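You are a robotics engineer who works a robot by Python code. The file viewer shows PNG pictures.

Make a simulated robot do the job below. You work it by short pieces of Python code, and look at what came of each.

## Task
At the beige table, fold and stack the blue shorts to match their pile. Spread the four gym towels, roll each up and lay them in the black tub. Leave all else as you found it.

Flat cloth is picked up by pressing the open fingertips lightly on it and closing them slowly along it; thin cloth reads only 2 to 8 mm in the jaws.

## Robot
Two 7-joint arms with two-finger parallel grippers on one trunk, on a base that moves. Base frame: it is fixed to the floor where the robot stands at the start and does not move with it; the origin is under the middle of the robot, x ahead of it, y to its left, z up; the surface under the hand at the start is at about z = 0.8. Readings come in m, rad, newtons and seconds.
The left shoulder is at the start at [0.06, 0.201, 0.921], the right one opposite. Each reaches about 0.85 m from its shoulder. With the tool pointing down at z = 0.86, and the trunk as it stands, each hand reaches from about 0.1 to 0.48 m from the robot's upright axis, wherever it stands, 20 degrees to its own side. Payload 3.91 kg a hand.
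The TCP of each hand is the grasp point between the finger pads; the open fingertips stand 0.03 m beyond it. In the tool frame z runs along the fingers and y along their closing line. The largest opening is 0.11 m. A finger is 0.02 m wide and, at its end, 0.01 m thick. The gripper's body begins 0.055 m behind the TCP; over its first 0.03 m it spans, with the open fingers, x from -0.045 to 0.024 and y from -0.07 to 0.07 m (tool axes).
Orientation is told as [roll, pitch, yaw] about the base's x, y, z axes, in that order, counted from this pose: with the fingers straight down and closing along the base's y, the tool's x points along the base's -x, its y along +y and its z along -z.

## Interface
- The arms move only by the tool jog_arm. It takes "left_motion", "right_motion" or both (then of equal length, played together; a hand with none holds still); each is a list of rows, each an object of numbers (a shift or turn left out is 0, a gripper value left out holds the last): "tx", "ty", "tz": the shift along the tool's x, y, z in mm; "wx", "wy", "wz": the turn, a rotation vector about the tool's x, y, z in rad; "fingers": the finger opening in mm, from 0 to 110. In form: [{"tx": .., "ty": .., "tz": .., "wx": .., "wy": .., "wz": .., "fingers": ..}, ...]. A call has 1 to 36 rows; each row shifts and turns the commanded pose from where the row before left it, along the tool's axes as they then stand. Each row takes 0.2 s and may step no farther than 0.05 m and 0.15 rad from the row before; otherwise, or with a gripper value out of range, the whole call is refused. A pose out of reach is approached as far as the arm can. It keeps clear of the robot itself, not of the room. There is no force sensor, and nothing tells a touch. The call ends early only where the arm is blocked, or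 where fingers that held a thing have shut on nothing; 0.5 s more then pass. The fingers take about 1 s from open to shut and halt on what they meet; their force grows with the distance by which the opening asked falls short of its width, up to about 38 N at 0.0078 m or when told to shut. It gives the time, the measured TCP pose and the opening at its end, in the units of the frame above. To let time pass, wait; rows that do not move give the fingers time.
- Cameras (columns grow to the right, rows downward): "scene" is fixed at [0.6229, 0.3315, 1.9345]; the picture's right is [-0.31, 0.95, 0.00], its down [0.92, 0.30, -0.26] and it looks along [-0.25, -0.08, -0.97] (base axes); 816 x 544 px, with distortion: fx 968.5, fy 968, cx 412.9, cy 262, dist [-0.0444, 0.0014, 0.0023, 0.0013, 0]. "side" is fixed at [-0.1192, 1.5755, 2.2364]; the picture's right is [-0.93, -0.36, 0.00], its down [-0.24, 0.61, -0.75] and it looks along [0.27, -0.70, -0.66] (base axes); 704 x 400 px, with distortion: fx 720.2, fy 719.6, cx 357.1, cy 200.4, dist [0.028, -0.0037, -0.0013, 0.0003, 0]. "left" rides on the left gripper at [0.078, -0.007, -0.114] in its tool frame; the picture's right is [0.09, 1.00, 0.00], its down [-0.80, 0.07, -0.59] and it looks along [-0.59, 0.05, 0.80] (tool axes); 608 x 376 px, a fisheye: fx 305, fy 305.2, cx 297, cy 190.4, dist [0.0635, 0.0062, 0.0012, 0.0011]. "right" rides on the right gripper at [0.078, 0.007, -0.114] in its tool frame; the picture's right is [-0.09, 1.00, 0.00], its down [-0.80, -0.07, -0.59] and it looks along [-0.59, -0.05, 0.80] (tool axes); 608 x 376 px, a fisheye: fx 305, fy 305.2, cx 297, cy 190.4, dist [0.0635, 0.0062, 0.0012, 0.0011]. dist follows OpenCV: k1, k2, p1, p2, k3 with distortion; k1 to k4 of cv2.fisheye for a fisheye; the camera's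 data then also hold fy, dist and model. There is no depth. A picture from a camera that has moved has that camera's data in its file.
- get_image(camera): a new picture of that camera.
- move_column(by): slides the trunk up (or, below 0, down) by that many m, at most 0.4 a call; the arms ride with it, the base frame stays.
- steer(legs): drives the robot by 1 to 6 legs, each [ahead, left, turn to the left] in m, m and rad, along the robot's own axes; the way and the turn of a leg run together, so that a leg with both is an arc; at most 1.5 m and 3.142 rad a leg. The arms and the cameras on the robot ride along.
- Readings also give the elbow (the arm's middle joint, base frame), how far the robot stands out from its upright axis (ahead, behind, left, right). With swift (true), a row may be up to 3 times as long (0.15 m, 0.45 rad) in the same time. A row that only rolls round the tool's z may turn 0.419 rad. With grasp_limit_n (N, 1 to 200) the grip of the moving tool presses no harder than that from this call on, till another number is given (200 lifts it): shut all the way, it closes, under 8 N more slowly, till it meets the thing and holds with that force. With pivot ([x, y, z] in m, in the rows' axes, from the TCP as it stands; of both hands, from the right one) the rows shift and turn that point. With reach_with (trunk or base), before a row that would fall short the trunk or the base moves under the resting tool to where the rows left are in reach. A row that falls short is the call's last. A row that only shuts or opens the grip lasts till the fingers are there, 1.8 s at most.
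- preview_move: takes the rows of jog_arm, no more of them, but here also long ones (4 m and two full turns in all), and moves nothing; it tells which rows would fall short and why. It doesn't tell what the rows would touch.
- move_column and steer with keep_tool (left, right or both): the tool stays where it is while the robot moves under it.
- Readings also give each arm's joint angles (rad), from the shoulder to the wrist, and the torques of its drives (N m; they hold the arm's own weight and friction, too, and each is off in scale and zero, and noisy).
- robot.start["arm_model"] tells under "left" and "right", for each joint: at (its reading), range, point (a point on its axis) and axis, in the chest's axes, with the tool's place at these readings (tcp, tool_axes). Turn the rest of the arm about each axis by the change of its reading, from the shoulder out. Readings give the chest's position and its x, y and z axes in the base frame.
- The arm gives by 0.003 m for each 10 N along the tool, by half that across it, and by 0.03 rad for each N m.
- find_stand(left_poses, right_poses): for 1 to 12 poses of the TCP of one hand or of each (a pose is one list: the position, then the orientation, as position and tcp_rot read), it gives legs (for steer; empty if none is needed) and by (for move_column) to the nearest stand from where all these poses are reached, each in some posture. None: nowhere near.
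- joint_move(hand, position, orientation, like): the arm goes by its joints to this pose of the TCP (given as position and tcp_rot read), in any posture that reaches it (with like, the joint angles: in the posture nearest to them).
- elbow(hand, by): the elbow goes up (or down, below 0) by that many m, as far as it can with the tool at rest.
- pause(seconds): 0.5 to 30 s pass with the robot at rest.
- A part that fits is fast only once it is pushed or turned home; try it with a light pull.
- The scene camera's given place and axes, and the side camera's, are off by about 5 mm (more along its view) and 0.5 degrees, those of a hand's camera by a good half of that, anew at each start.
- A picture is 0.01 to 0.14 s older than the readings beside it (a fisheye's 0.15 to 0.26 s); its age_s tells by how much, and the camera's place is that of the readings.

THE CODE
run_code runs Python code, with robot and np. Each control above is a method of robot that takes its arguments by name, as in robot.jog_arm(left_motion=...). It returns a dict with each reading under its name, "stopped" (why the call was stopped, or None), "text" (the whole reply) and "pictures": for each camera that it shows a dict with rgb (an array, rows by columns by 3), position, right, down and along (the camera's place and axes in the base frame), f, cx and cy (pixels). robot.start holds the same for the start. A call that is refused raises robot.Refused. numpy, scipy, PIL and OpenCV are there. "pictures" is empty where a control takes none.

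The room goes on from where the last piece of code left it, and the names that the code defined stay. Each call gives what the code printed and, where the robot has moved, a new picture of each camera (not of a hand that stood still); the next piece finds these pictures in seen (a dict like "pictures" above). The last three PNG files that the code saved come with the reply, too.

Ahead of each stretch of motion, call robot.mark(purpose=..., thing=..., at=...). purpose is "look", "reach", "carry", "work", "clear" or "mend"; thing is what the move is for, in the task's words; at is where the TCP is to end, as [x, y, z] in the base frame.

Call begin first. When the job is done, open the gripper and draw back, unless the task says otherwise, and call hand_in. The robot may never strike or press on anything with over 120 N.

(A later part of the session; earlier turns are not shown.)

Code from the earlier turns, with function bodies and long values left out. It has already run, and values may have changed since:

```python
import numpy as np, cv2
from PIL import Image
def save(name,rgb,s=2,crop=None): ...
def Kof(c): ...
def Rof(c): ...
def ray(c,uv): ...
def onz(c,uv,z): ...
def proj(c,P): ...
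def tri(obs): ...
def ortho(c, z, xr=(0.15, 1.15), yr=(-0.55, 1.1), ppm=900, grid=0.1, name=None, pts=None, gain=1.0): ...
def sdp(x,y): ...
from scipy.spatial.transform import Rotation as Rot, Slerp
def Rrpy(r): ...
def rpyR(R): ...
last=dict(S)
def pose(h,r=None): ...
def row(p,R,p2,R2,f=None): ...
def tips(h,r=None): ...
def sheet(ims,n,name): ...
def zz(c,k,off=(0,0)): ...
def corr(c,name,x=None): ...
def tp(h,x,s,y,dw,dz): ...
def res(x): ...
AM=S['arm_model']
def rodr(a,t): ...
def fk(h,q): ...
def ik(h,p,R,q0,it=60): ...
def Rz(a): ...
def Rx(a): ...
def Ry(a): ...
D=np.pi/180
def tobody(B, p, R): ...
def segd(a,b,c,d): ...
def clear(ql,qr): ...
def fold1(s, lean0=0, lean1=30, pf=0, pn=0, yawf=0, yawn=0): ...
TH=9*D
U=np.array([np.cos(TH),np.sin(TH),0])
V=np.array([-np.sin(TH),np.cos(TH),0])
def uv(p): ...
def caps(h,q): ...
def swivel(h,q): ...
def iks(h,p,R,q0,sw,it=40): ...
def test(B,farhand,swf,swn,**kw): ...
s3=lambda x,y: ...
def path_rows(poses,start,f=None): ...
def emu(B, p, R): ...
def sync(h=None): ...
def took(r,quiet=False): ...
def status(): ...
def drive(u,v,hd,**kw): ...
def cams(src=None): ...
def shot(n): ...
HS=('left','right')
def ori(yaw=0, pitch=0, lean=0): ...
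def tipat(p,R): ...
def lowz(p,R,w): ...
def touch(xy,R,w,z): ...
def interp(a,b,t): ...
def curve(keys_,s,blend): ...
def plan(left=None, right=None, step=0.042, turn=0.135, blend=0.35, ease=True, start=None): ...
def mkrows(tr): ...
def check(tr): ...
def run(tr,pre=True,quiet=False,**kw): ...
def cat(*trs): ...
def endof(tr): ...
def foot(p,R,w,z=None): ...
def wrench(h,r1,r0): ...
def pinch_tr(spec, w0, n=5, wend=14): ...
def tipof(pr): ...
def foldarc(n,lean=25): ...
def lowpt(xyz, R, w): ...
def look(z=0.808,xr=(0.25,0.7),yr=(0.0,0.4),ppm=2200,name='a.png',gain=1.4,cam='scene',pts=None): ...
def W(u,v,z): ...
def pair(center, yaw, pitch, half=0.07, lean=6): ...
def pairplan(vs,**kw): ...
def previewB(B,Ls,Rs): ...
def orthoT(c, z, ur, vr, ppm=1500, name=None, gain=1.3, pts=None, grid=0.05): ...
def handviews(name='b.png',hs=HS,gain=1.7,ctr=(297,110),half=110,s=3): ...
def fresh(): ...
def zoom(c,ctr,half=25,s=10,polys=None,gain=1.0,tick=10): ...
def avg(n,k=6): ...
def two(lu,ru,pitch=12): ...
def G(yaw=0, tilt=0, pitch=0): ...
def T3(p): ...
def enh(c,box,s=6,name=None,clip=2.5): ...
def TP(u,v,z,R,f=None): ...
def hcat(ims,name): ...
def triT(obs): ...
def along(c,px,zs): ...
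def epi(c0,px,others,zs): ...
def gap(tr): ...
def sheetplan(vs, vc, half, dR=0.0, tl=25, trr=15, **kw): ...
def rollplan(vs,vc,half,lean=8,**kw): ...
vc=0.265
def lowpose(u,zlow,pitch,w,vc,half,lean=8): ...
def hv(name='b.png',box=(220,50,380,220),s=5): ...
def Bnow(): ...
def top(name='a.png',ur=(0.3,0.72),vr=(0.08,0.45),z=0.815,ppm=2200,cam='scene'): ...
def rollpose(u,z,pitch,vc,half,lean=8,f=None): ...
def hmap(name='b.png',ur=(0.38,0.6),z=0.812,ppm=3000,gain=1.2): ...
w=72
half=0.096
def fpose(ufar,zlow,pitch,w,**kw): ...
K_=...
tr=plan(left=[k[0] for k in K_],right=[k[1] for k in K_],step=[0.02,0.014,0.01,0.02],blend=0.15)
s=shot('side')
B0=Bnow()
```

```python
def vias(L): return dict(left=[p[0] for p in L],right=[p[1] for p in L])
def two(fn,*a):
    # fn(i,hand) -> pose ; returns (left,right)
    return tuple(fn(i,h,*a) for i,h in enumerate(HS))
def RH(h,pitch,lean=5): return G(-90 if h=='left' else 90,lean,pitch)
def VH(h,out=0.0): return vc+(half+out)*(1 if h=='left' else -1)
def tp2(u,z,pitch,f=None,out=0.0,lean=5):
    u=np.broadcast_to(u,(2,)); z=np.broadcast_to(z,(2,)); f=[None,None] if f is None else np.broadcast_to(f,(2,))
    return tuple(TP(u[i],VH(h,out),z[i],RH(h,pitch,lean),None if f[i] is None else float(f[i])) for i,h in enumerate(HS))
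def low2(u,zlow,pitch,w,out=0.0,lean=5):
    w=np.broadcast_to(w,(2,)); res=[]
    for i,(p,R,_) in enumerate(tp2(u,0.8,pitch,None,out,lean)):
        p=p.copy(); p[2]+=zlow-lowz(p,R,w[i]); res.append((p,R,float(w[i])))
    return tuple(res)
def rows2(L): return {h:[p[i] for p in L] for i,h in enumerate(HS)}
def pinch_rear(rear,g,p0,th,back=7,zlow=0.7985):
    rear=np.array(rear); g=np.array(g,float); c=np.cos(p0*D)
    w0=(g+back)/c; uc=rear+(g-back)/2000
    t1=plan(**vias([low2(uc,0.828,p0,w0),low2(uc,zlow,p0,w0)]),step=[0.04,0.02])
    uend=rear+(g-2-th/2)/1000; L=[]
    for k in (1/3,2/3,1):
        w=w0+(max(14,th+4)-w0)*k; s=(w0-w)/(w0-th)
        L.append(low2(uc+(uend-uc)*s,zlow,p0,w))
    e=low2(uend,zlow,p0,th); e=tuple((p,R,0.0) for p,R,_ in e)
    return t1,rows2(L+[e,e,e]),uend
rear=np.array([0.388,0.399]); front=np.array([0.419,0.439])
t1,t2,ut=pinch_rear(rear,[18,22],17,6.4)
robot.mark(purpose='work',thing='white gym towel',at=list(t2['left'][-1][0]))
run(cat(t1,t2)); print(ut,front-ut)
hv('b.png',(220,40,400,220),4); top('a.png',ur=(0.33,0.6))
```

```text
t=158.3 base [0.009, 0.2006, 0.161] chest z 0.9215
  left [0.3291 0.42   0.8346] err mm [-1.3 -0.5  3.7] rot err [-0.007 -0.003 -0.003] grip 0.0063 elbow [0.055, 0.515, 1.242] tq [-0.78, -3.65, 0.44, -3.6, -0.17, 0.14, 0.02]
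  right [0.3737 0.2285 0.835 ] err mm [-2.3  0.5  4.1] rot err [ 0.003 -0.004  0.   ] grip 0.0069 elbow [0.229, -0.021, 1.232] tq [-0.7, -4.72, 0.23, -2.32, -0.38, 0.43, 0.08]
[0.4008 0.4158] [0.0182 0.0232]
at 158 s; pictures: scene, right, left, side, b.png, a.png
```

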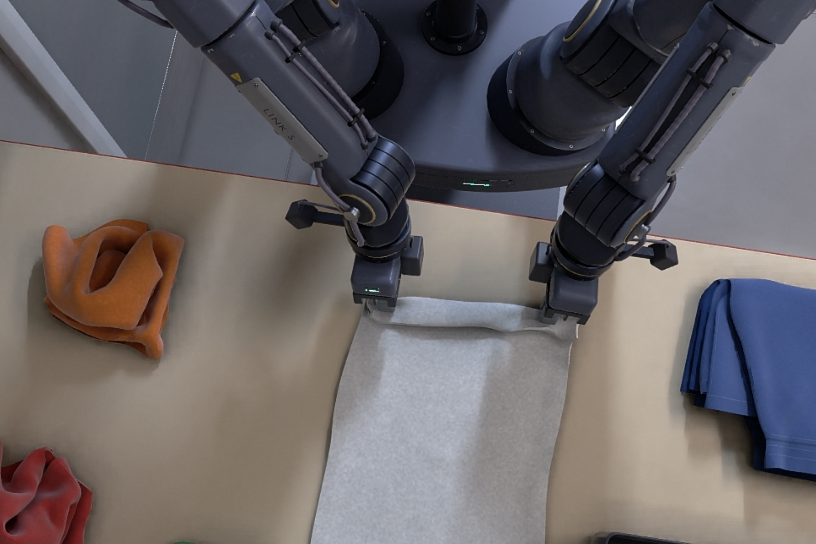

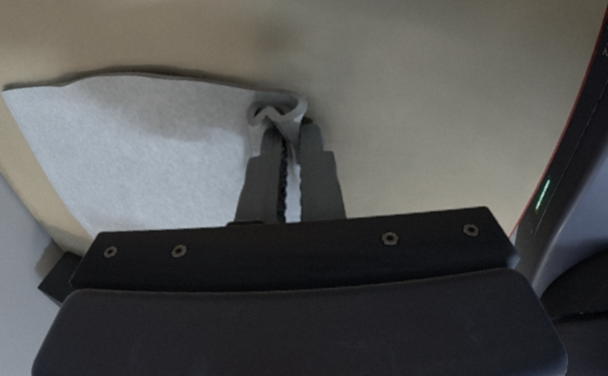

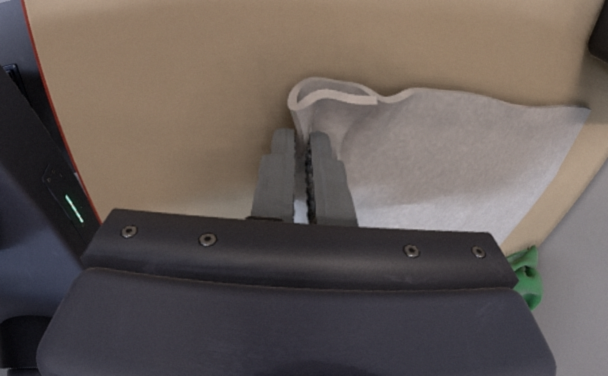

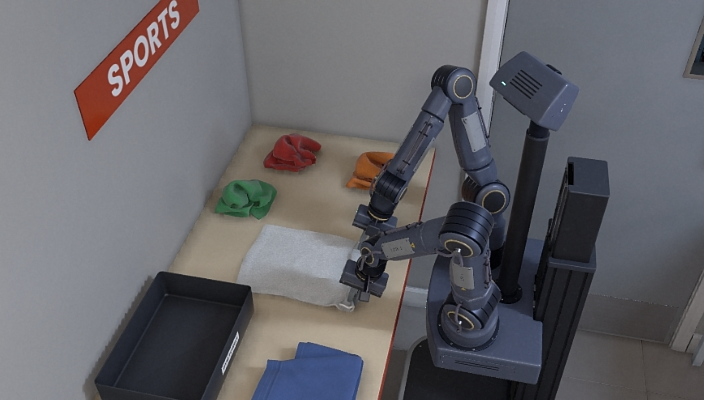

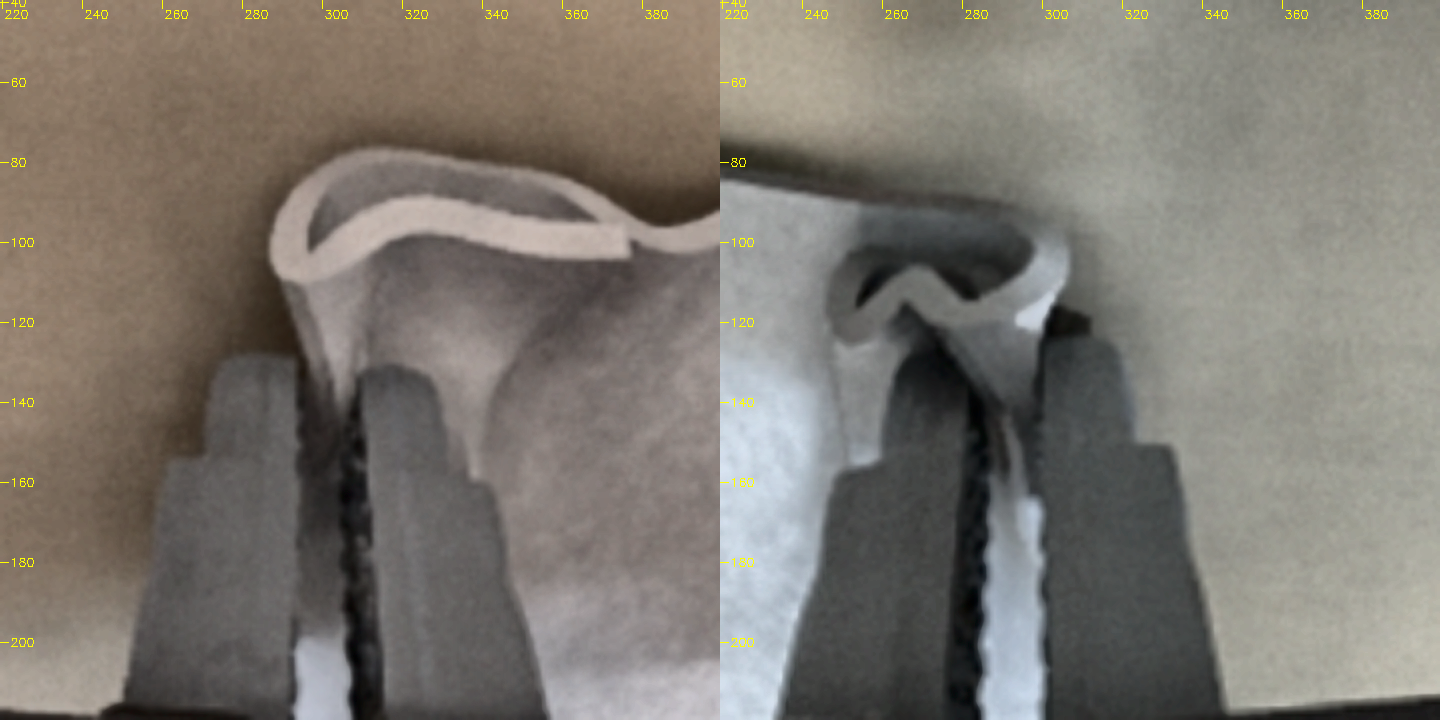

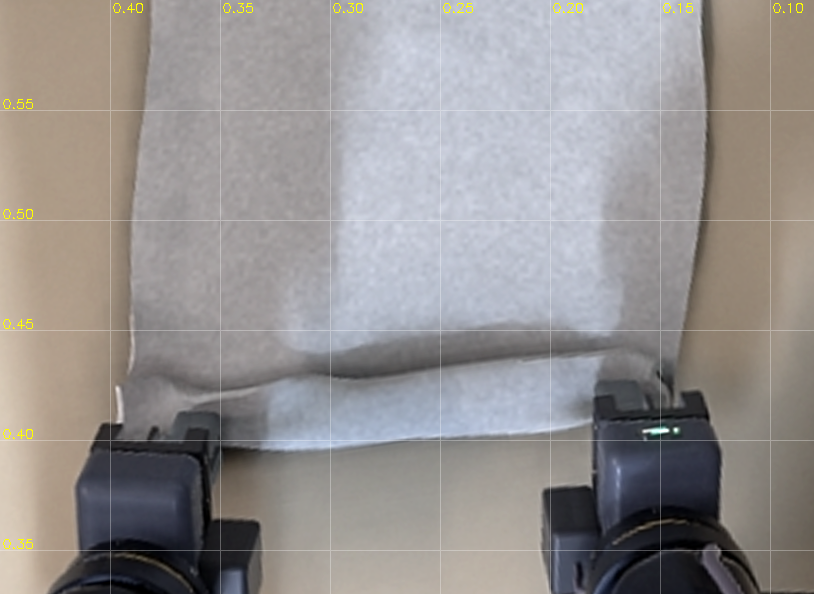

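```python
def flip_tr(ut,a,d,th,slack=0.0,pend=-52,r=0.008,start=None):
    ut=np.array(ut); a=np.array(a); H=ut+a-d; sl=np.broadcast_to(slack,(2,))
    zb=0.804
    V_=[tp2(ut-0.4*d,0.811,15),tp2(ut-d+0.001,0.816,8),
        tp2(H-0.55*a+0.3*sl,zb+0.85*a+0.002,-10),tp2(H+0.2*a+0.7*sl,zb+a+0.002,-30),
        tp2(H+0.85*a+sl,zb+np.maximum(0.013,0.5*a)+max(0,th-7)/2000,pend)]
    return plan(**vias(V_),step=0.03,start=start),H+0.85*a+sl
def release_tr(st,th,w=30,out=0.046):
    # open with the far (lower) finger still, slide outward
    L1=[];L2=[]
    for h in HS:
        p,R=st[h]; up=R[:,1]*np.sign(R[2,1]); sg=1 if h=='left' else -1
        p1=p+up*(w-th-1)/2000
        L1.append([(p+up*(w-th-1)/4000,R,float(w)),(p1,R,float(w)),(p1+V*sg*out*0.35,R,float(w)),(p1+V*sg*out*0.85,R,float(w))])
    return {h:L1[i] for i,h in enumerate(HS)}
d=0.035
t3,ue=flip_tr(ut,front-ut,d,6.5,slack=[0.009,0.001])
t4=release_tr(endof(t3),6.5)
nr=front+np.array([0.010,0.003])-d
t5=plan(**vias([tp2(ue-0.002,0.83,-45,None,0.054),tp2(nr+0.012,0.85,-15,40,0.04),tp2(nr+0.008,0.845,15,40)]),start=endof(t4))
robot.mark(purpose='work',thing='white gym towel',at=list(t3['left'][-1][0]))
run(cat(t3,t4,t5)); print(nr,len(t3['left']),len(t5['left']))
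hv('b.png',(220,30,400,210),4); top('a.png',ur=(0.33,0.6))
```

```text
t=163.9 base [0.0091, 0.2006, 0.161] chest z 0.9209
  left [0.3326 0.4208 0.874 ] err mm [ 0.1 -0.   0.1] rot err [0.002 0.003 0.003] grip 0.0396 elbow [0.03, 0.52, 1.24] tq [-1.98, -4.77, 1.62, -5.91, 0.07, -0.13, -0.05]
  right [0.377  0.2278 0.8738] err mm [ 0.8 -0.2 -0.1] rot err [-0.001  0.006  0.001] grip 0.0402 elbow [0.22, -0.043, 1.232] tq [-3.34, -7.75, 4.29, -4.67, -0.1, -0.12, 0.02]
[0.394 0.407] 11 10
at 164 s; pictures: scene, right, left, side, b.png, a.png
```

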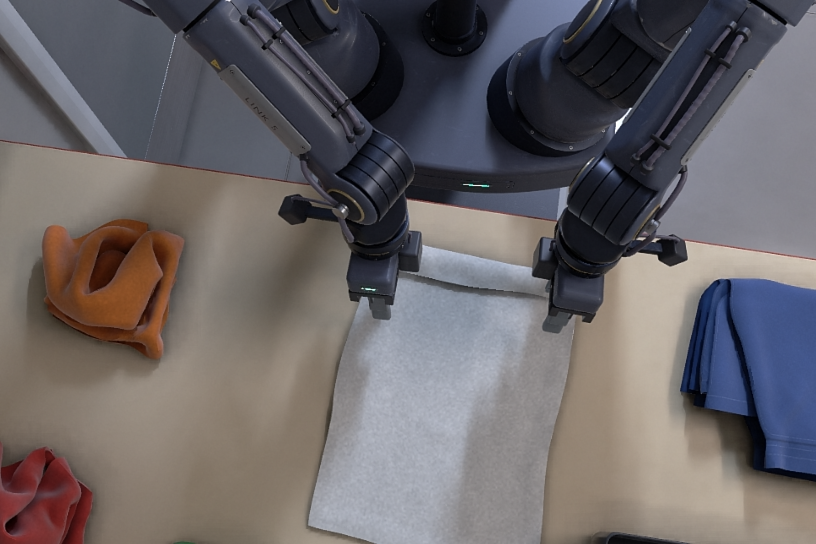

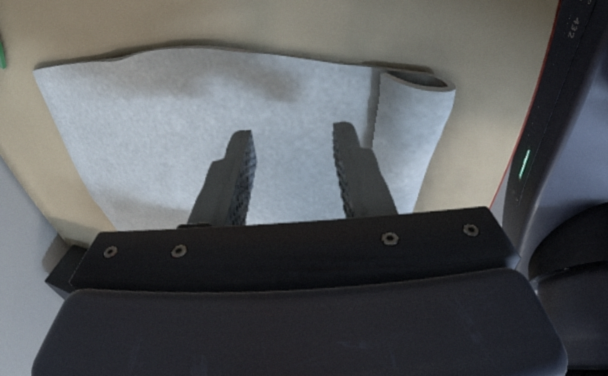

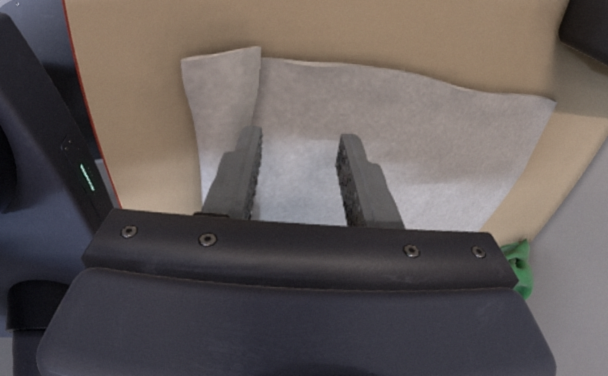

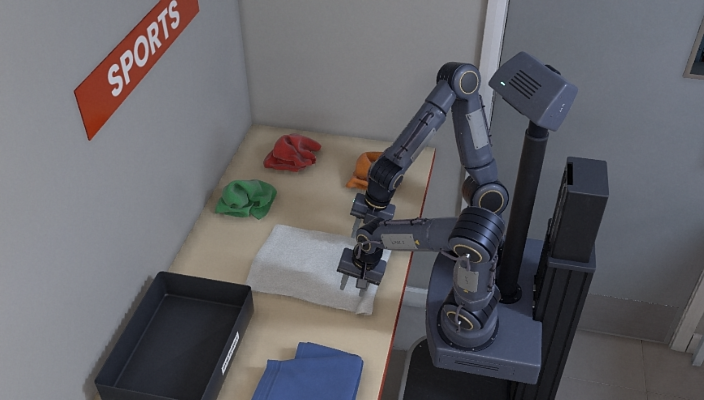

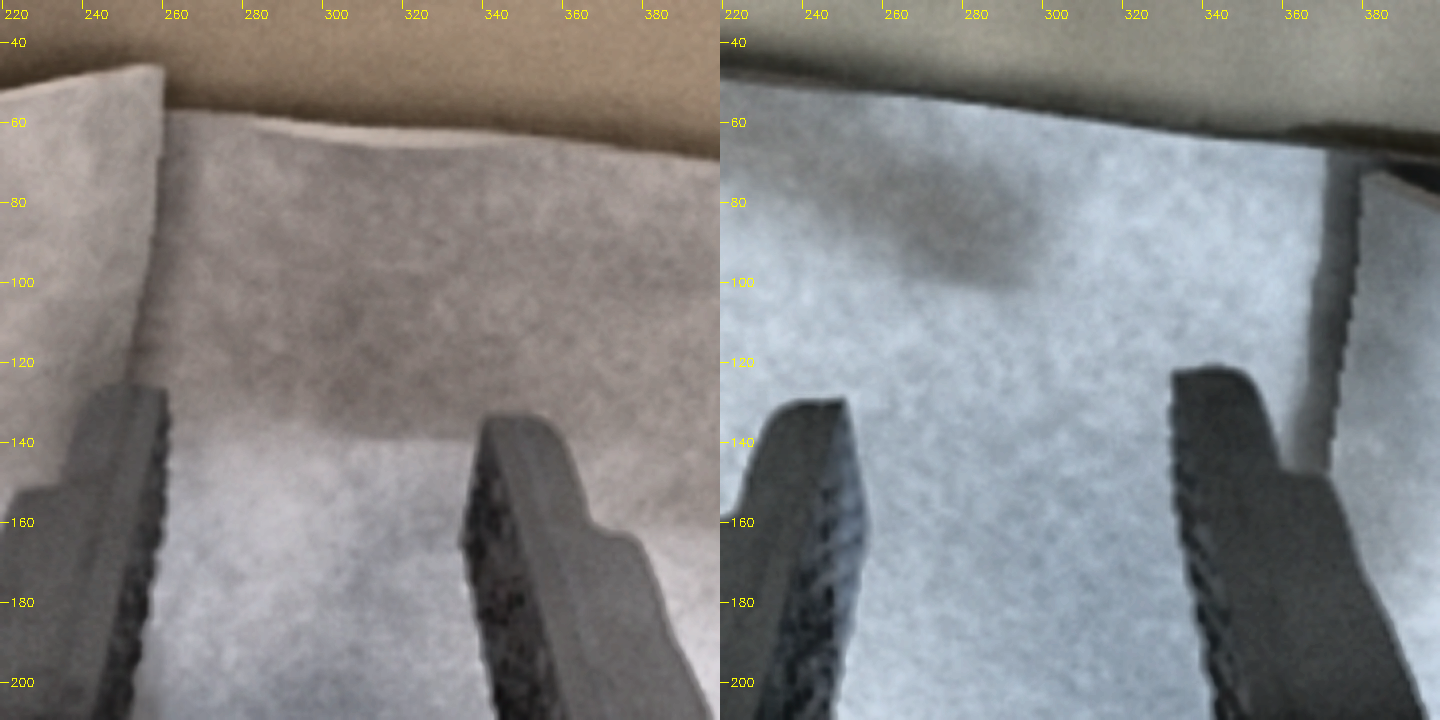

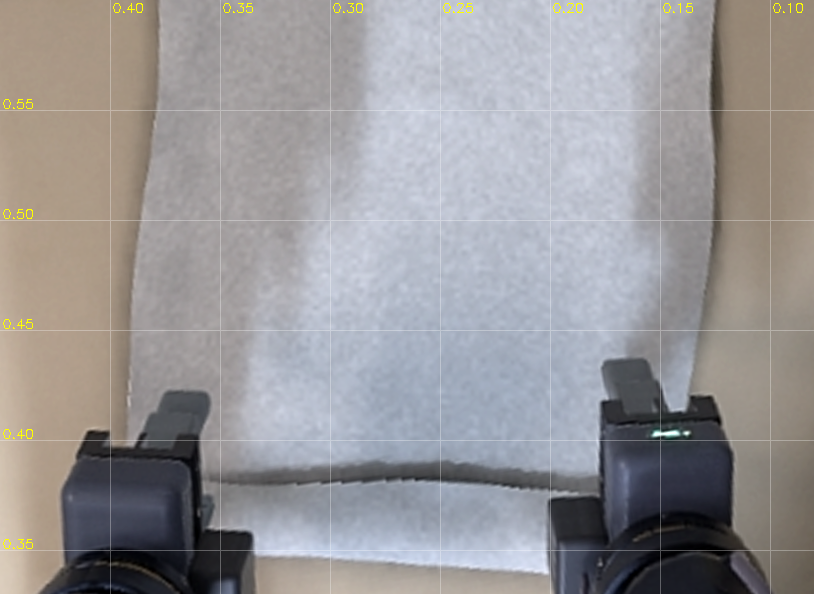

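```python
def S(h,tilt,phi,pitch=0,yaw=0):
    # side grip: fingers point inward/down, spun by phi in the forward-rolling sense; yaw>0: fingers point more ahead
    sg=1 if h=='left' else -1
    return Rz(sg*yaw*D)@G(-90*sg,tilt,pitch)@Rz(-sg*phi*D)
for h in HS:
    print(h,np.round(AM[h]['axis'][6],2),np.round(AM[h]['range'],2).tolist())
    for tilt in (5,30,45,60,75,90):
        R=S(h,tilt,0); p=tipat(W(0.37,VH(h,0.005),0.81),R)
        pb,Rb=tobody(Bnow(),p,R)
        for sw in (20,45,70):
            q,e=iks(h,pb,Rb,last[h+'_joint angles'],sw*D,200)
            print('  tilt',tilt,'sw',sw,np.round(q,2),round(e,4),round(swivel(h,q)/D))
    R=S(h,60,0); R2=S(h,60,10); print(Rz(-TH)@Rot.from_matrix(R2@R.T).as_rotvec())
```

```text
left [-0. -0.  1.] [[-2.25, 2.25], [-1.47, 2.06], [-2.57, 2.57], [0.03, 2.65], [-2.86, 2.86], [-2.01, 2.01], [-3.0, 3.0]]
  tilt 5 sw 20 [-0.35  0.18 -0.17  2.19 -0.3   0.85 -1.18] 0.0001 20
  tilt 5 sw 45 [ 0.85  0.41  1.23  2.19 -0.73  1.06 -0.75] 0.0 45
  tilt 5 sw 70 [ 0.96  0.77  1.56  2.19 -1.    1.36 -0.47] 0.0 70
  tilt 30 sw 20 [ 0.07  0.16 -0.12  2.19  0.25  0.85 -1.93] 0.0002 20
  tilt 30 sw 45 [ 1.25  0.41  1.27  2.19 -0.29  0.85 -1.38] 0.0 45
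  tilt 30 sw 70 [ 1.34  0.78  1.58  2.19 -0.72  1.05 -0.95] 0.0 70
  tilt 45 sw 20 [ 0.43  0.25  0.06  2.16  0.48  0.96 -2.26] 0.0001 20
  tilt 45 sw 45 [ 1.31  0.48  1.14  2.16 -0.01  0.87 -1.77] 0.0001 45
  tilt 45 sw 70 [ 1.46  0.84  1.5   2.16 -0.49  0.97 -1.28] 0.0 70
  tilt 60 sw 20 [ 0.63  0.39  0.12  2.11  0.62  1.12 -2.49] 0.0 20
  tilt 60 sw 45 [ 1.3   0.59  0.97  2.11  0.21  0.96 -2.07] 0.0 45
  tilt 60 sw 70 [ 1.51  0.92  1.36  2.11 -0.26  0.97 -1.59] 0.0 70
  tilt 75 sw 20 [ 0.73  0.56  0.12  2.05  0.7   1.29 -2.66] 0.0 20
  tilt 75 sw 45 [ 1.27  0.73  0.81  2.05  0.36  1.09 -2.3 ] 0.0 45
  tilt 75 sw 70 [ 1.51  1.03  1.22  2.05 -0.06  1.03 -1.86] 0.0001 70
  tilt 90 sw 20 [ 0.78  0.75  0.1   1.98  0.77  1.46 -2.78] 0.0 20
  tilt 90 sw 45 [ 1.22  0.88  0.67  1.98  0.48  1.24 -2.47] 0.0001 45
  tilt 90 sw 70 [ 1.49  1.15  1.08  1.98  0.11  1.13 -2.08] 0.0003 70
[-0.      0.1511  0.0873]
right [ 0.  0. -1.] [[-2.25, 2.25], [-1.47, 2.06], [-2.57, 2.57], [0.03, 2.65], [-2.86, 2.86], [-2.01, 2.01], [-3.0, 3.0]]
  tilt 5 sw 20 [-0.51  0.41  0.09  2.07 -0.34  0.85 -0.72] 0.0 20
  tilt 5 sw 45 [ 0.15  0.59  0.93  2.07 -0.78  1.06 -0.31] 0.0003 45
  tilt 5 sw 70 [ 0.37  0.92  1.34  2.07 -1.07  1.37 -0.06] 0.0 70
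  tilt 30 sw 20 [-0.3   0.3  -0.02  2.22  0.31  0.59 -1.54] 0.0 20
  tilt 30 sw 45 [ 0.56  0.5   1.01  2.22 -0.45  0.63 -0.82] 0.0 45
  tilt 30 sw 70 [ 0.77  0.85  1.41  2.22 -0.95  0.89 -0.37] 0.0 70
  tilt 45 sw 20 [-0.09  0.34 -0.02  2.27  0.77  0.65 -2.14] 0.0002 20
  tilt 45 sw 45 [ 0.73  0.52  0.96  2.27  0.02  0.49 -1.44] 0.0002 45
  tilt 45 sw 70 [ 0.96  0.87  1.36  2.27 -0.76  0.64 -0.71] 0.0 70
  tilt 60 sw 20 [ 0.12  0.45  0.    2.28  1.04  0.83 -2.57] 0.0 20
  tilt 60 sw 45 [ 0.81  0.61  0.82  2.28  0.53  0.53 -2.11] 0.0 45
  tilt 60 sw 70 [ 1.08  0.94  1.24  2.28 -0.37  0.5  -1.26] 0.0 70
  tilt 75 sw 20 [ 0.27  0.63  0.01  2.25  1.15  1.04 -2.84] 0.0 20
  tilt 75 sw 45 [ 0.83  0.76  0.67  2.25  0.8   0.7  -2.54] 0.0001 45
  tilt 75 sw 70 [ 1.14  1.05  1.08  2.25  0.1   0.52 -1.9 ] 0.0 70
  tilt 90 sw 20 [ 0.36  0.83 -0.    2.19  1.18  1.27 -2.97] 0.0139 20
  tilt 90 sw 45 [ 0.82  0.93  0.53  2.18  0.9   0.92 -2.79] 0.0001 45
  tilt 90 sw 70 [ 1.14  1.17  0.92  2.18  0.41  0.67 -2.35] 0.0 70
[ 0.      0.1511 -0.0873]
at 164 s; pictures: none, as the robot has not moved
```

```python
c=avg('scene',4); s=avg('side',4)
def drawbox(img,cam,h,lo,hi,box,sc,col=(255,0,0)):
    p,R=pose(h)
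    P=np.array([[x,y,z] for x in (lo[0],hi[0]) for y in (lo[1],hi[1]) for z in (lo[2],hi[2])])
    px=np.array([proj(cam,p+R@q) for q in P]).reshape(-1,2)
    px=((px-np.array(box[:2])+.5)*sc).astype(int)
    for i in range(8):
        for j in range(i):
            if bin(i^j).count('1')==1: cv2.line(img,tuple(map(int,px[i])),tuple(map(int,px[j])),col,1)
BOX=[((-0.045,-0.07,-0.085),(0.024,0.07,-0.055)),((0.06,-0.025,-0.135),(0.10,0.025,-0.10)),((-0.045,-0.045,-0.2),(0.045,0.045,-0.085))]
box=(260,120,700,350); a=enh(c,box,3,clip=3)
for h in HS:
    for b_,col in zip(BOX,[(255,0,0),(0,255,0),(0,200,255)]): drawbox(a,c,h,*b_,box,3,col)
Image.fromarray(a).save('a.png')
box=(310,150,450,310); a=enh(s,box,6,clip=3)
for h in HS:
    for b_,col in zip(BOX,[(255,0,0),(0,255,0),(0,200,255)]): drawbox(a,s,h,*b_,box,6,col)
Image.fromarray(a).save('c.png')
hmap('b.png',ur=(0.31,0.45),z=0.808)
```

```text
at 164 s; pictures: a.png, c.png, b.png
```

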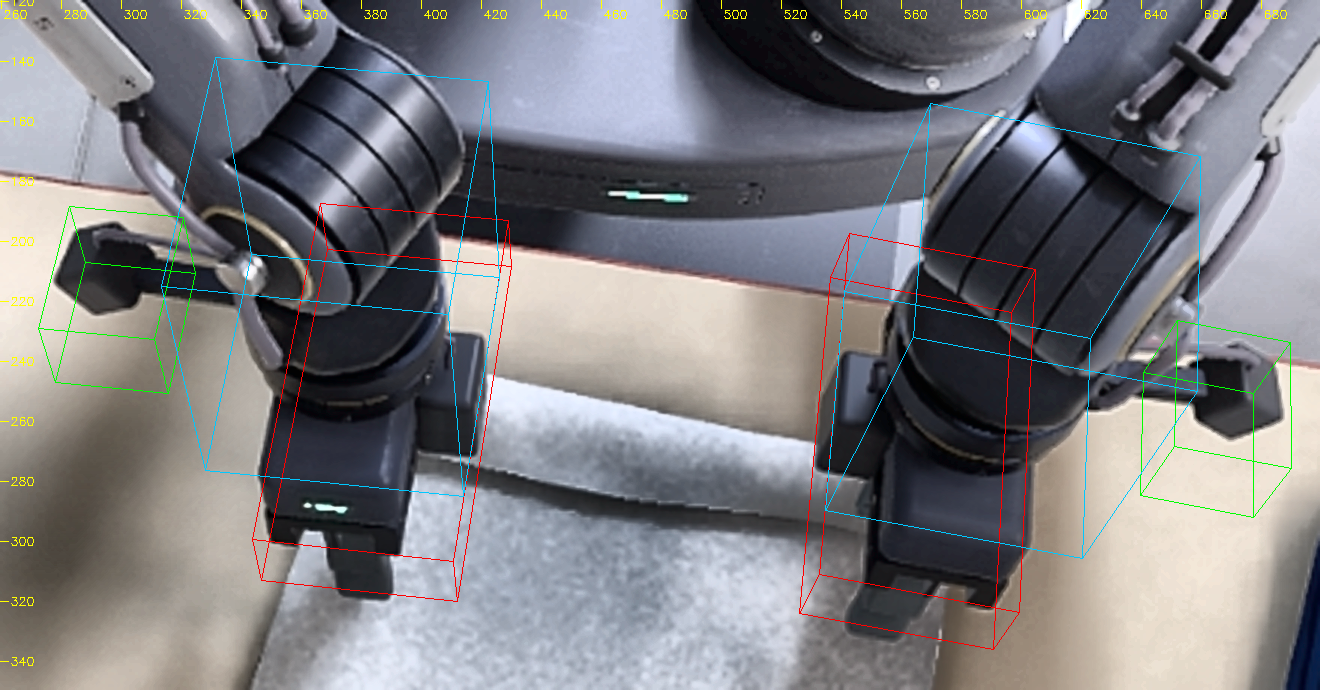

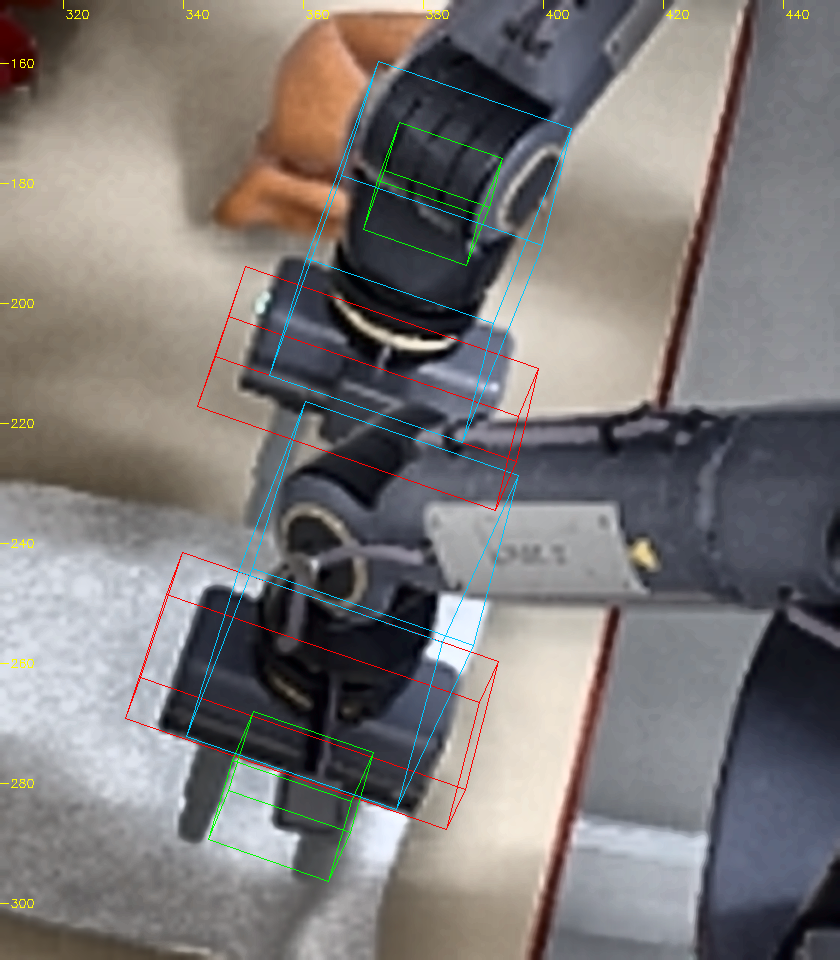

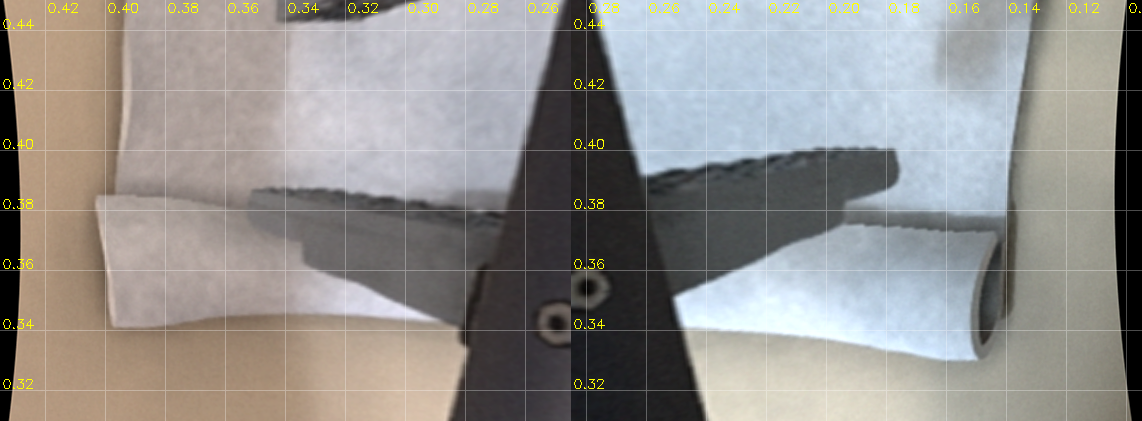

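```python
SG={'left':1,'right':-1}
HULL=np.array([[x,y,z] for lo,hi in [((-0.025,-0.062,-0.095),(0.025,0.062,-0.055)),((-0.046,-0.022,-0.115),(0,0.022,-0.058)),((0.068,-0.017,-0.137),(0.101,0.017,-0.103))] for x in (lo[0],hi[0]) for y in (lo[1],hi[1]) for z in (lo[2],hi[2])]
  +[[0.042*np.cos(a),0.042*np.sin(a),z] for a in np.arange(8)*np.pi/4 for z in (-0.10,-0.125,-0.15)]+[[0.055*np.cos(a),0.055*np.sin(a),z] for a in np.arange(8)*np.pi/4 for z in (-0.18,-0.21,-0.24)])
OBS={'pile':((0.32,0.555),(0.515,0.78),0.851),'tub':((0.63,0.89),(0.44,0.79),0.889),'orange':((0.355,0.525),(-0.265,-0.07),0.872),'green':((0.715,0.885),(-0.045,0.13),0.872),'red':((0.64,0.805),(-0.295,-0.11),0.872),'table':((0.28,0.92),(-0.35,0.79),0.801),'wallR':((-1,1),(-1,-0.35),3),'wallB':((0.915,2),(-1,2),3)}
def clear(tr):
    res={}
    for h,L in tr.items():
        for k,x in enumerate(L):
            P=(Rz(-TH)@(x[0]+HULL@x[1].T).T).T
            for n,(ur,vr,zt) in OBS.items():
                d=np.stack([np.maximum(ur[0]-P[:,0],P[:,0]-ur[1]),np.maximum(vr[0]-P[:,1],P[:,1]-vr[1]),P[:,2]-zt],1)
                dd=np.where((d<0).all(1),d.max(1),np.linalg.norm(np.maximum(d,0),axis=1)).min()
                if dd<res.get((h,n),(0.03,))[0]: res[(h,n)]=(round(float(dd),3),k)
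    return res
def sidelow(u,v,zlow,tilt,pitch,w):
    u,v,w,tilt=[np.broadcast_to(x,(2,)) for x in (u,v,w,tilt)]; res=[]
    for i,h in enumerate(HS):
        R=S(h,tilt[i],0,pitch); p=tipat(W(u[i],v[i],0.8),R); p[2]+=zlow-lowz(p,R,w[i]); res.append((p,R,float(w[i])))
    return tuple(res)
def side_pinch(rear,vt,g,tilt,p0,th,back=7,zlow=0.7990,pre=None,zh=0.828):
    rear=np.array(rear); g=np.broadcast_to(np.array(g,float),(2,)); c=np.cos(p0*D)
    w0=(g+back)/c; off=0.008*np.tan(p0*D); uc=rear+(g-back)/2000-off
    Vs=(pre or [])+[sidelow(uc,vt,zh,tilt,p0,w0),sidelow(uc,vt,zlow,tilt,p0,w0)]
    t1=plan(**vias(Vs),step=[0.04]*(len(Vs)-1)+[0.02])
    uend=rear+(g-2-th/2)/1000-off; L=[]
    for k in (1/3,2/3,1):
        w=w0+(max(14,th+4)-w0)*k; s=(w0-w)/(w0-th)
        L.append(sidelow(uc+(uend-uc)*s,vt,zlow+0.001*k,tilt,p0,w))
    e=sidelow(uend,vt,zlow+0.002,tilt,p0,th); e=tuple((p,R,0.0) for p,R,_ in e)
    return t1,rows2(L+[e,e,e]),uend
vt=np.array([0.363,0.182])
t1,t2,ut=side_pinch([0.343,0.335],vt,27,55,9,4.5)
print(clear(cat(t1,t2)),len(t1['left']),check(cat(t1,t2))[:200])
robot.mark(purpose='mend',thing='white gym towel',at=list(t2['left'][-1][0]))
run(cat(t1,t2)); print(ut)
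for h in HS: print(last[h+'_joint angles'])
hv('b.png',(220,40,400,220),4); top('a.png',ur=(0.28,0.55))
```

```text
{('left', 'pile'): (-0.026, 12), ('left', 'table'): (0.0, 10), ('right', 'table'): (0.0, 10)} 9 every row is in reach
STOPPED: stopped in row 10 (left hand): the arm was blocked; the commanded pose is now the measured one
t=166.3 base [0.009, 0.2006, 0.161] chest z 0.9208
  left [0.2848 0.4374 0.84  ] err mm [-11.9  -2.   12.5] rot err [0.018 0.003 0.007] grip 0.0346 elbow [0.091, 0.538, 1.228] tq [-2.28, -8.74, 1.2, -2.93, 0.59, 0.65, -0.03]
  right [0.3123 0.2094 0.8396] err mm [-12.5  -1.4  12.1] rot err [-0.006  0.001 -0.004] grip 0.0272 elbow [0.244, -0.198, 1.143] tq [-3.3, -7.38, 5.35, -2.29, 0.27, 0.34, 0.1]
time: 166.3
left_position: [0.2848, 0.4374, 0.84]
left_tcp_rot: [0.262, -0.925, -1.621]
left_grip_width: 0.0346
left_joint angles: [0.089, 0.227, -0.476, 2.251, 0.752, 1.1, -2.73]
left_joint torques: [-2.28, -8.74, 1.2, -2.93, 0.59, 0.65, -0.03]
left_elbow: [0.091, 0.538, 1.228]
right_position: [0.3123, 0.2094, 0.8396]
right_tcp_rot: [-0.264, -0.937, 1.939]
right_grip_width: 0.0272
right_joint angles: [0.895, 0.555, 1.086, 2.436, 0.403, 0.284, -1.967]
right_joint torques: [-3.3, -7.38, 5.35, -2.29, 0.27, 0.34, 0.1]
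right_elbow: [0.244, -0.198, 1.143]
left joints allow a turn about the tool's z
Traceback (most recent call last):
  File "code80", line 36, in <module>
    run(cat(t1,t2)); print(ut)
    ~~~^^^^^^^^^^^^
  File "code13", line 68, in run
    status(); print(r['text'][:600]); sync(); raise RuntimeError('stopped')
                                              ^^^^^^^^^^^^^^^^^^^^^^^^^^^^^
RuntimeError: stopped
at 166 s; pictures: scene, right, left, side
```

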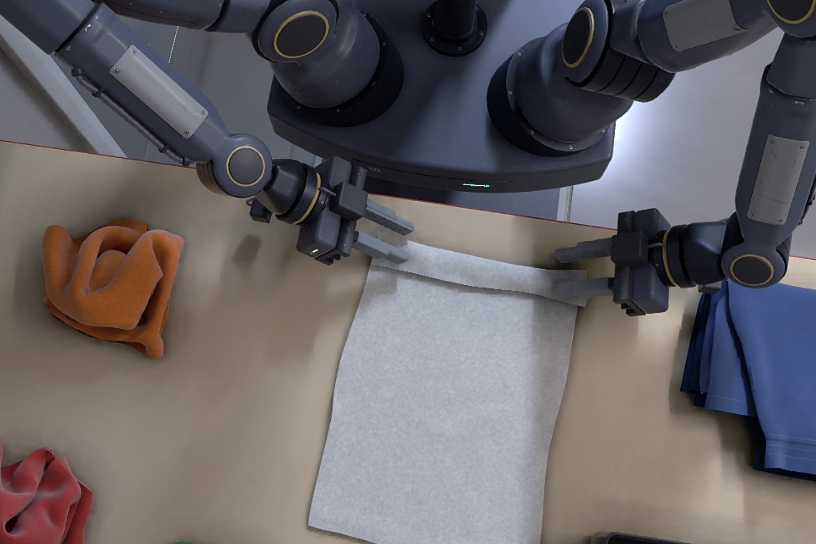

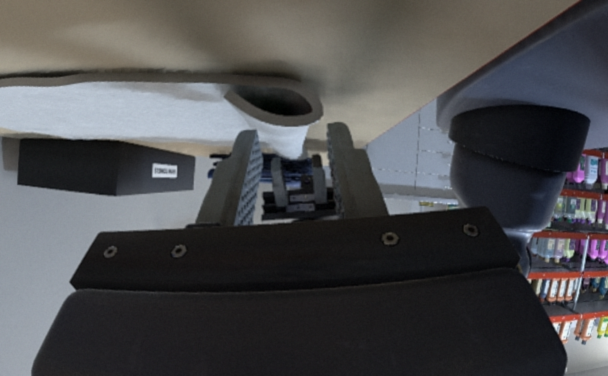

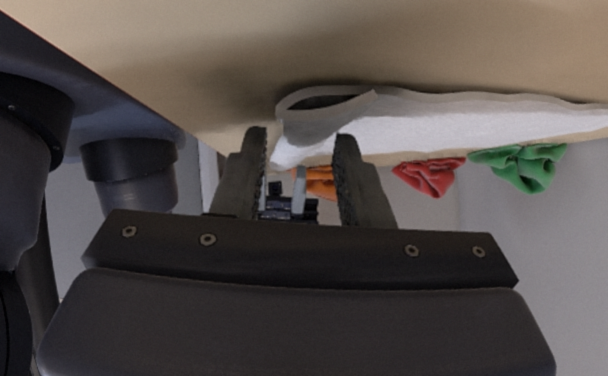

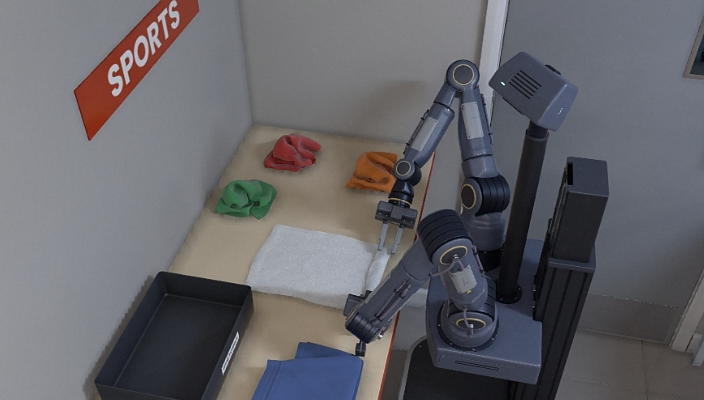

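```python
c2=avg('scene',4); s2=avg('side',4)
hcat([enh(c,(660,250,816,490),4,clip=2),enh(c2,(660,250,816,490),4,clip=2)],'a.png')
hcat([enh(s,(240,310,400,400),4,clip=2),enh(s2,(240,310,400,400),4,clip=2)],'b.png')
for px in [(706,292),(716,280),(697,310),(683,388),(740,279)]:
    print(px,[np.round(T3(onz(c,px,z)),3) for z in (0.805,0.83,0.85)])
sync(); status()
for h in HS:
    p,R=pose(h); print(h,T3(tipof((p,R))),T3(p+R@np.array([0.085,0,-0.124])))
```

```text
(706, 292) [array([0.344, 0.547, 0.805]), array([0.351, 0.54 , 0.83 ]), array([0.357, 0.534, 0.85 ])]
(716, 280) [array([0.327, 0.558, 0.805]), array([0.335, 0.551, 0.83 ]), array([0.341, 0.545, 0.85 ])]
(697, 310) [array([0.368, 0.538, 0.805]), array([0.374, 0.531, 0.83 ]), array([0.379, 0.525, 0.85 ])]
(683, 388) [array([0.463, 0.528, 0.805]), array([0.468, 0.521, 0.83 ]), array([0.472, 0.516, 0.85 ])]
(740, 279) [array([0.321, 0.587, 0.805]), array([0.329, 0.579, 0.83 ]), array([0.335, 0.572, 0.85 ])]
t=166.3 base [0.009, 0.2006, 0.161] chest z 0.9208
  left [0.2848 0.4374 0.84  ] err mm [0. 0. 0.] rot err [0. 0. 0.] grip 0.0346 elbow [0.091, 0.538, 1.228] tq [-2.28, -8.74, 1.2, -2.93, 0.59, 0.65, -0.03]
  right [0.3123 0.2094 0.8396] err mm [0. 0. 0.] rot err [0. 0. 0.] grip 0.0272 elbow [0.244, -0.198, 1.143] tq [-3.3, -7.38, 5.35, -2.29, 0.27, 0.34, 0.1]
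left [0.3526 0.3632 0.8226] [0.3485 0.5377 0.8442]
right [0.344  0.1824 0.8224] [0.3403 0.0077 0.842 ]
at 166 s; pictures: a.png, b.png
```

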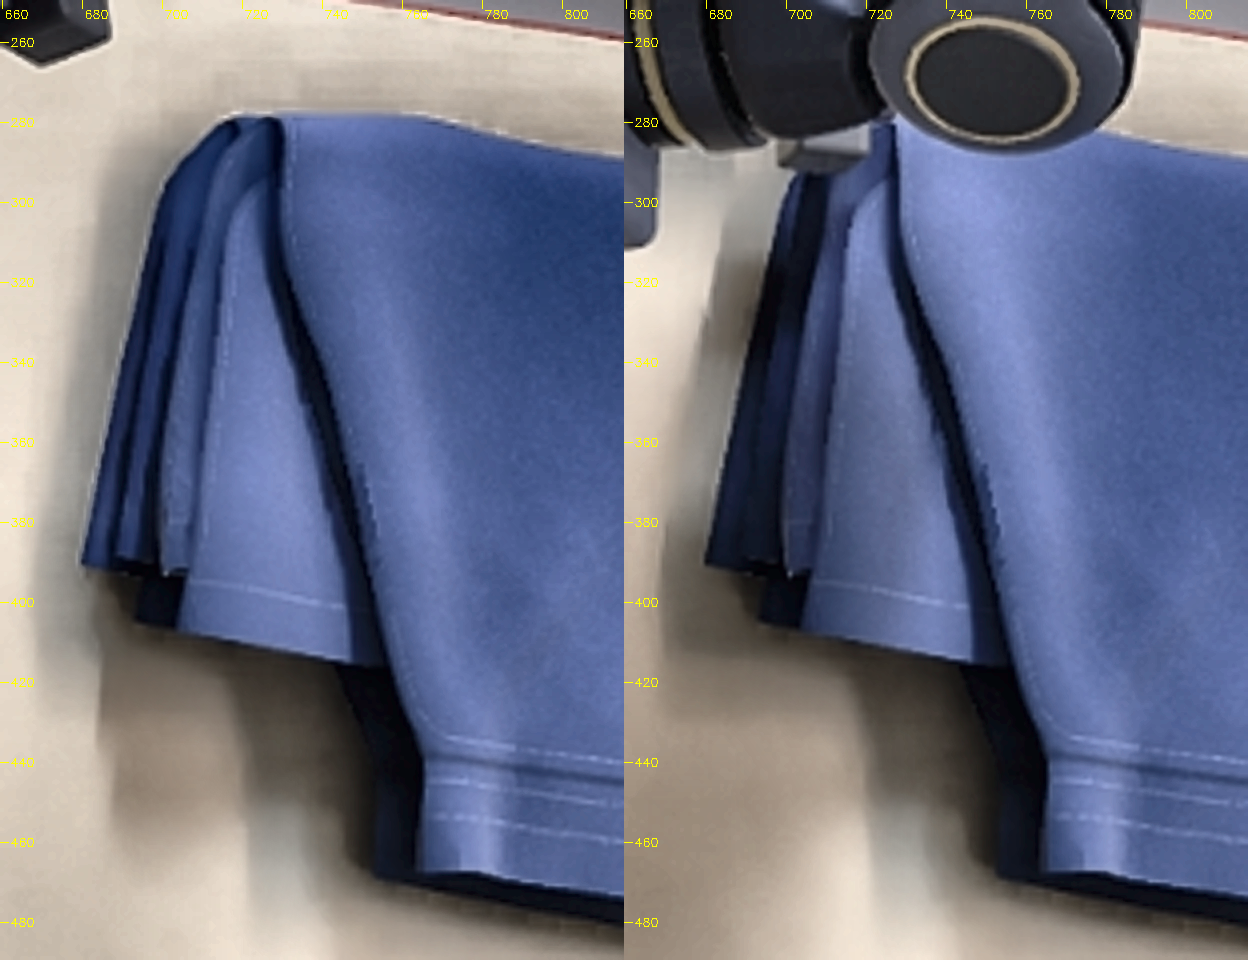

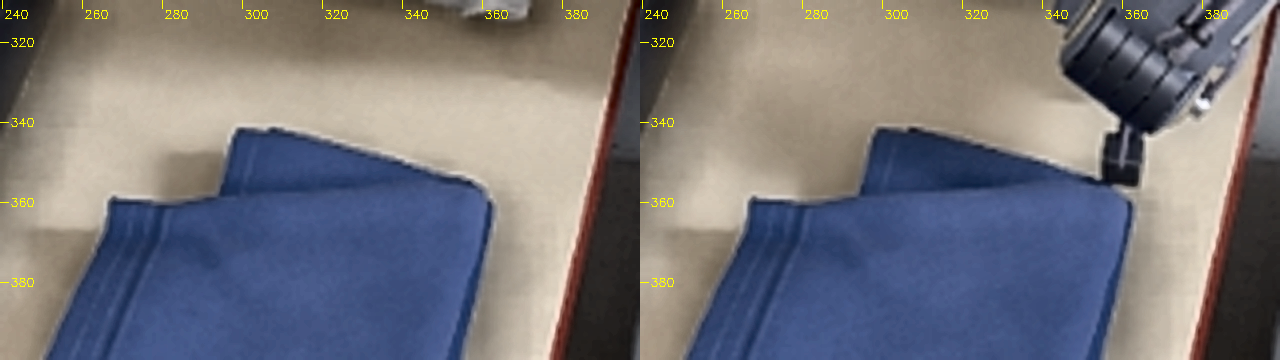

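```python
cc=np.array([0.085,0,-0.124]); ca=np.array([-0.59,0,0.8]); cb=np.array([0.8,0,0.59])
HULL=np.array([[x,y,z] for lo,hi in [((-0.025,-0.062,-0.095),(0.025,0.062,-0.055)),((-0.046,-0.022,-0.115),(0,0.022,-0.058))] for x in (lo[0],hi[0]) for y in (lo[1],0,hi[1]) for z in (lo[2],hi[2])]
  +[list(cc+0.0135*(i*ca+j*cb)+np.array([0,k*0.019,0])) for i in (-1,1) for j in (-1,1) for k in (-1,1)]+[[0.06,0,-0.125]]
  +[[0.042*np.cos(a),0.042*np.sin(a),z] for a in np.arange(8)*np.pi/4 for z in (-0.10,-0.125,-0.15)]+[[0.055*np.cos(a),0.055*np.sin(a),z] for a in np.arange(8)*np.pi/4 for z in (-0.18,-0.21,-0.24)])
OBS['pile']=((0.36,0.555),(0.52,0.78),0.851); OBS['pile2']=((0.324,0.37),(0.54,0.78),0.851)
def go(tr,margin=0.003,ignore=(),**kw):
    cl=clear(tr); bad={k:v for k,v in cl.items() if v[0]<margin and k[1] not in ignore}
    print('clearance',cl)
    if bad: print('NOT RUN'); raise RuntimeError('clearance')
    return run(tr,**kw)
YAW=[0,0]
def sidelow(u,v,zlow,tilt,pitch,w):
    u,v,w,tilt=[np.broadcast_to(x,(2,)) for x in (u,v,w,tilt)]; res=[]
    for i,h in enumerate(HS):
        R=S(h,tilt[i],0,pitch,YAW[i]); p=tipat(W(u[i],v[i],0.8),R); p[2]+=zlow-lowz(p,R,w[i]); res.append((p,R,float(w[i])))
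    return tuple(res)
YAW=[16,0]
t1,t2,ut=side_pinch([0.341,0.335],vt,27,55,9,4.5,zh=0.817)
tr=cat(t1,t2)
for h in HS:
    p,R,_=tr[h][-1]; print(h,T3(tipof((p,R))),T3(p+R@cc))
print(clear(tr),len(t1['left']),check(tr)[:300])
```

```text
left [0.3625 0.363  0.8105] [0.3115 0.5303 0.829 ]
right [0.3565 0.182  0.8105] [0.3536 0.0071 0.829 ]
{('left', 'pile'): (0.001, 0), ('left', 'table'): (0.011, 5), ('left', 'pile2'): (-0.012, 0), ('right', 'table'): (0.011, 5)} 4 every row is in reach
at 166 s; pictures: scene, side
```

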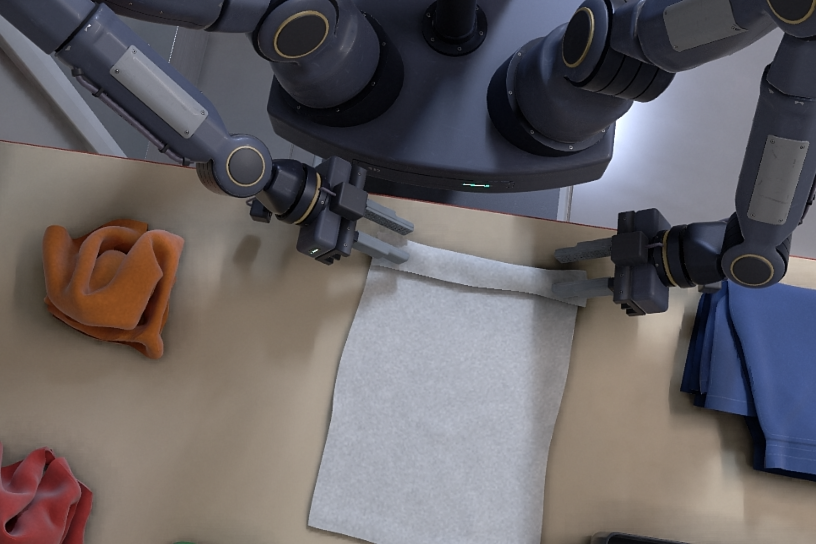

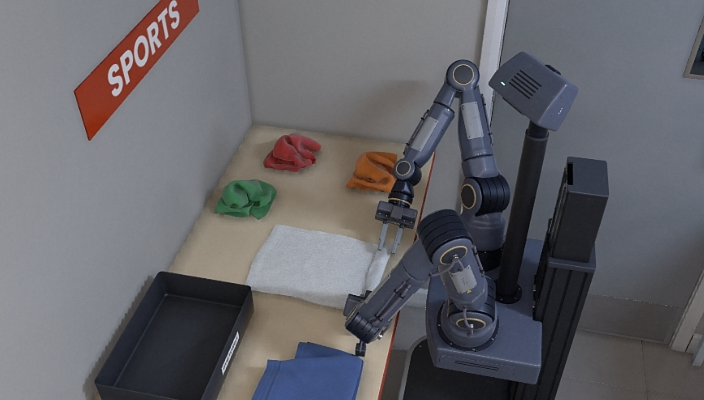

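```python
YAW=[20,0]
t1,t2,ut=side_pinch([0.341,0.335],vt,27,55,9,4.5,zh=0.824)
tr=cat(t1,t2)
print([clear({'left':[x]}) for x in tr['left']])
cl=clear({h:L[2:] for h,L in tr.items()}); assert min(v[0] for v in cl.values())>0.003,cl
robot.mark(purpose='mend',thing='white gym towel',at=list(t2['left'][-1][0]))
run(tr)
for h in HS: print(last[h+'_joint angles'])
hv('b.png',(220,40,400,220),4); top('a.png',ur=(0.28,0.55))
```

```text
[{('left', 'pile'): (0.001, 0), ('left', 'table'): (0.029, 0), ('left', 'pile2'): (-0.012, 0)}, {('left', 'pile'): (0.02, 0), ('left', 'pile2'): (-0.011, 0)}, {('left', 'pile2'): (0.012, 0)}, {('left', 'table'): (0.021, 0), ('left', 'pile2'): (0.022, 0)}, {('left', 'table'): (0.013, 0), ('left', 'pile2'): (0.022, 0)}, {('left', 'table'): (0.012, 0), ('left', 'pile2'): (0.019, 0)}, {('left', 'table'): (0.012, 0), ('left', 'pile2'): (0.016, 0)}, {('left', 'table'): (0.012, 0), ('left', 'pile2'): (0.013, 0)}, {('left', 'table'): (0.011, 0), ('left', 'pile2'): (0.009, 0)}, {('left', 'table'): (0.011, 0), ('left', 'pile2'): (0.009, 0)}, {('left', 'table'): (0.011, 0), ('left', 'pile2'): (0.009, 0)}]
t=168.6 base [0.009, 0.2006, 0.161] chest z 0.9209
  left [0.2862 0.4352 0.8297] err mm [-0.8 -0.2  2.2] rot err [-0.017 -0.005 -0.002] grip 0.0067 elbow [0.073, 0.538, 1.231] tq [-1.83, -7.11, 0.67, -2.34, 0.28, -0.26, 0.06]
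  right [0.3241 0.2109 0.8289] err mm [-0.7  0.1  1.4] rot err [ 0.004 -0.     0.005] grip 0.0049 elbow [0.261, -0.2, 1.129] tq [-1.31, -8.56, 2.81, -1.96, -0.31, -0.5, 0.01]
[0.145, 0.175, -0.499, 2.431, 1.052, 0.922, -2.841]
[0.859, 0.618, 1.021, 2.398, 0.358, 0.278, -1.979]
at 169 s; pictures: scene, right, left, side, b.png, a.png
```

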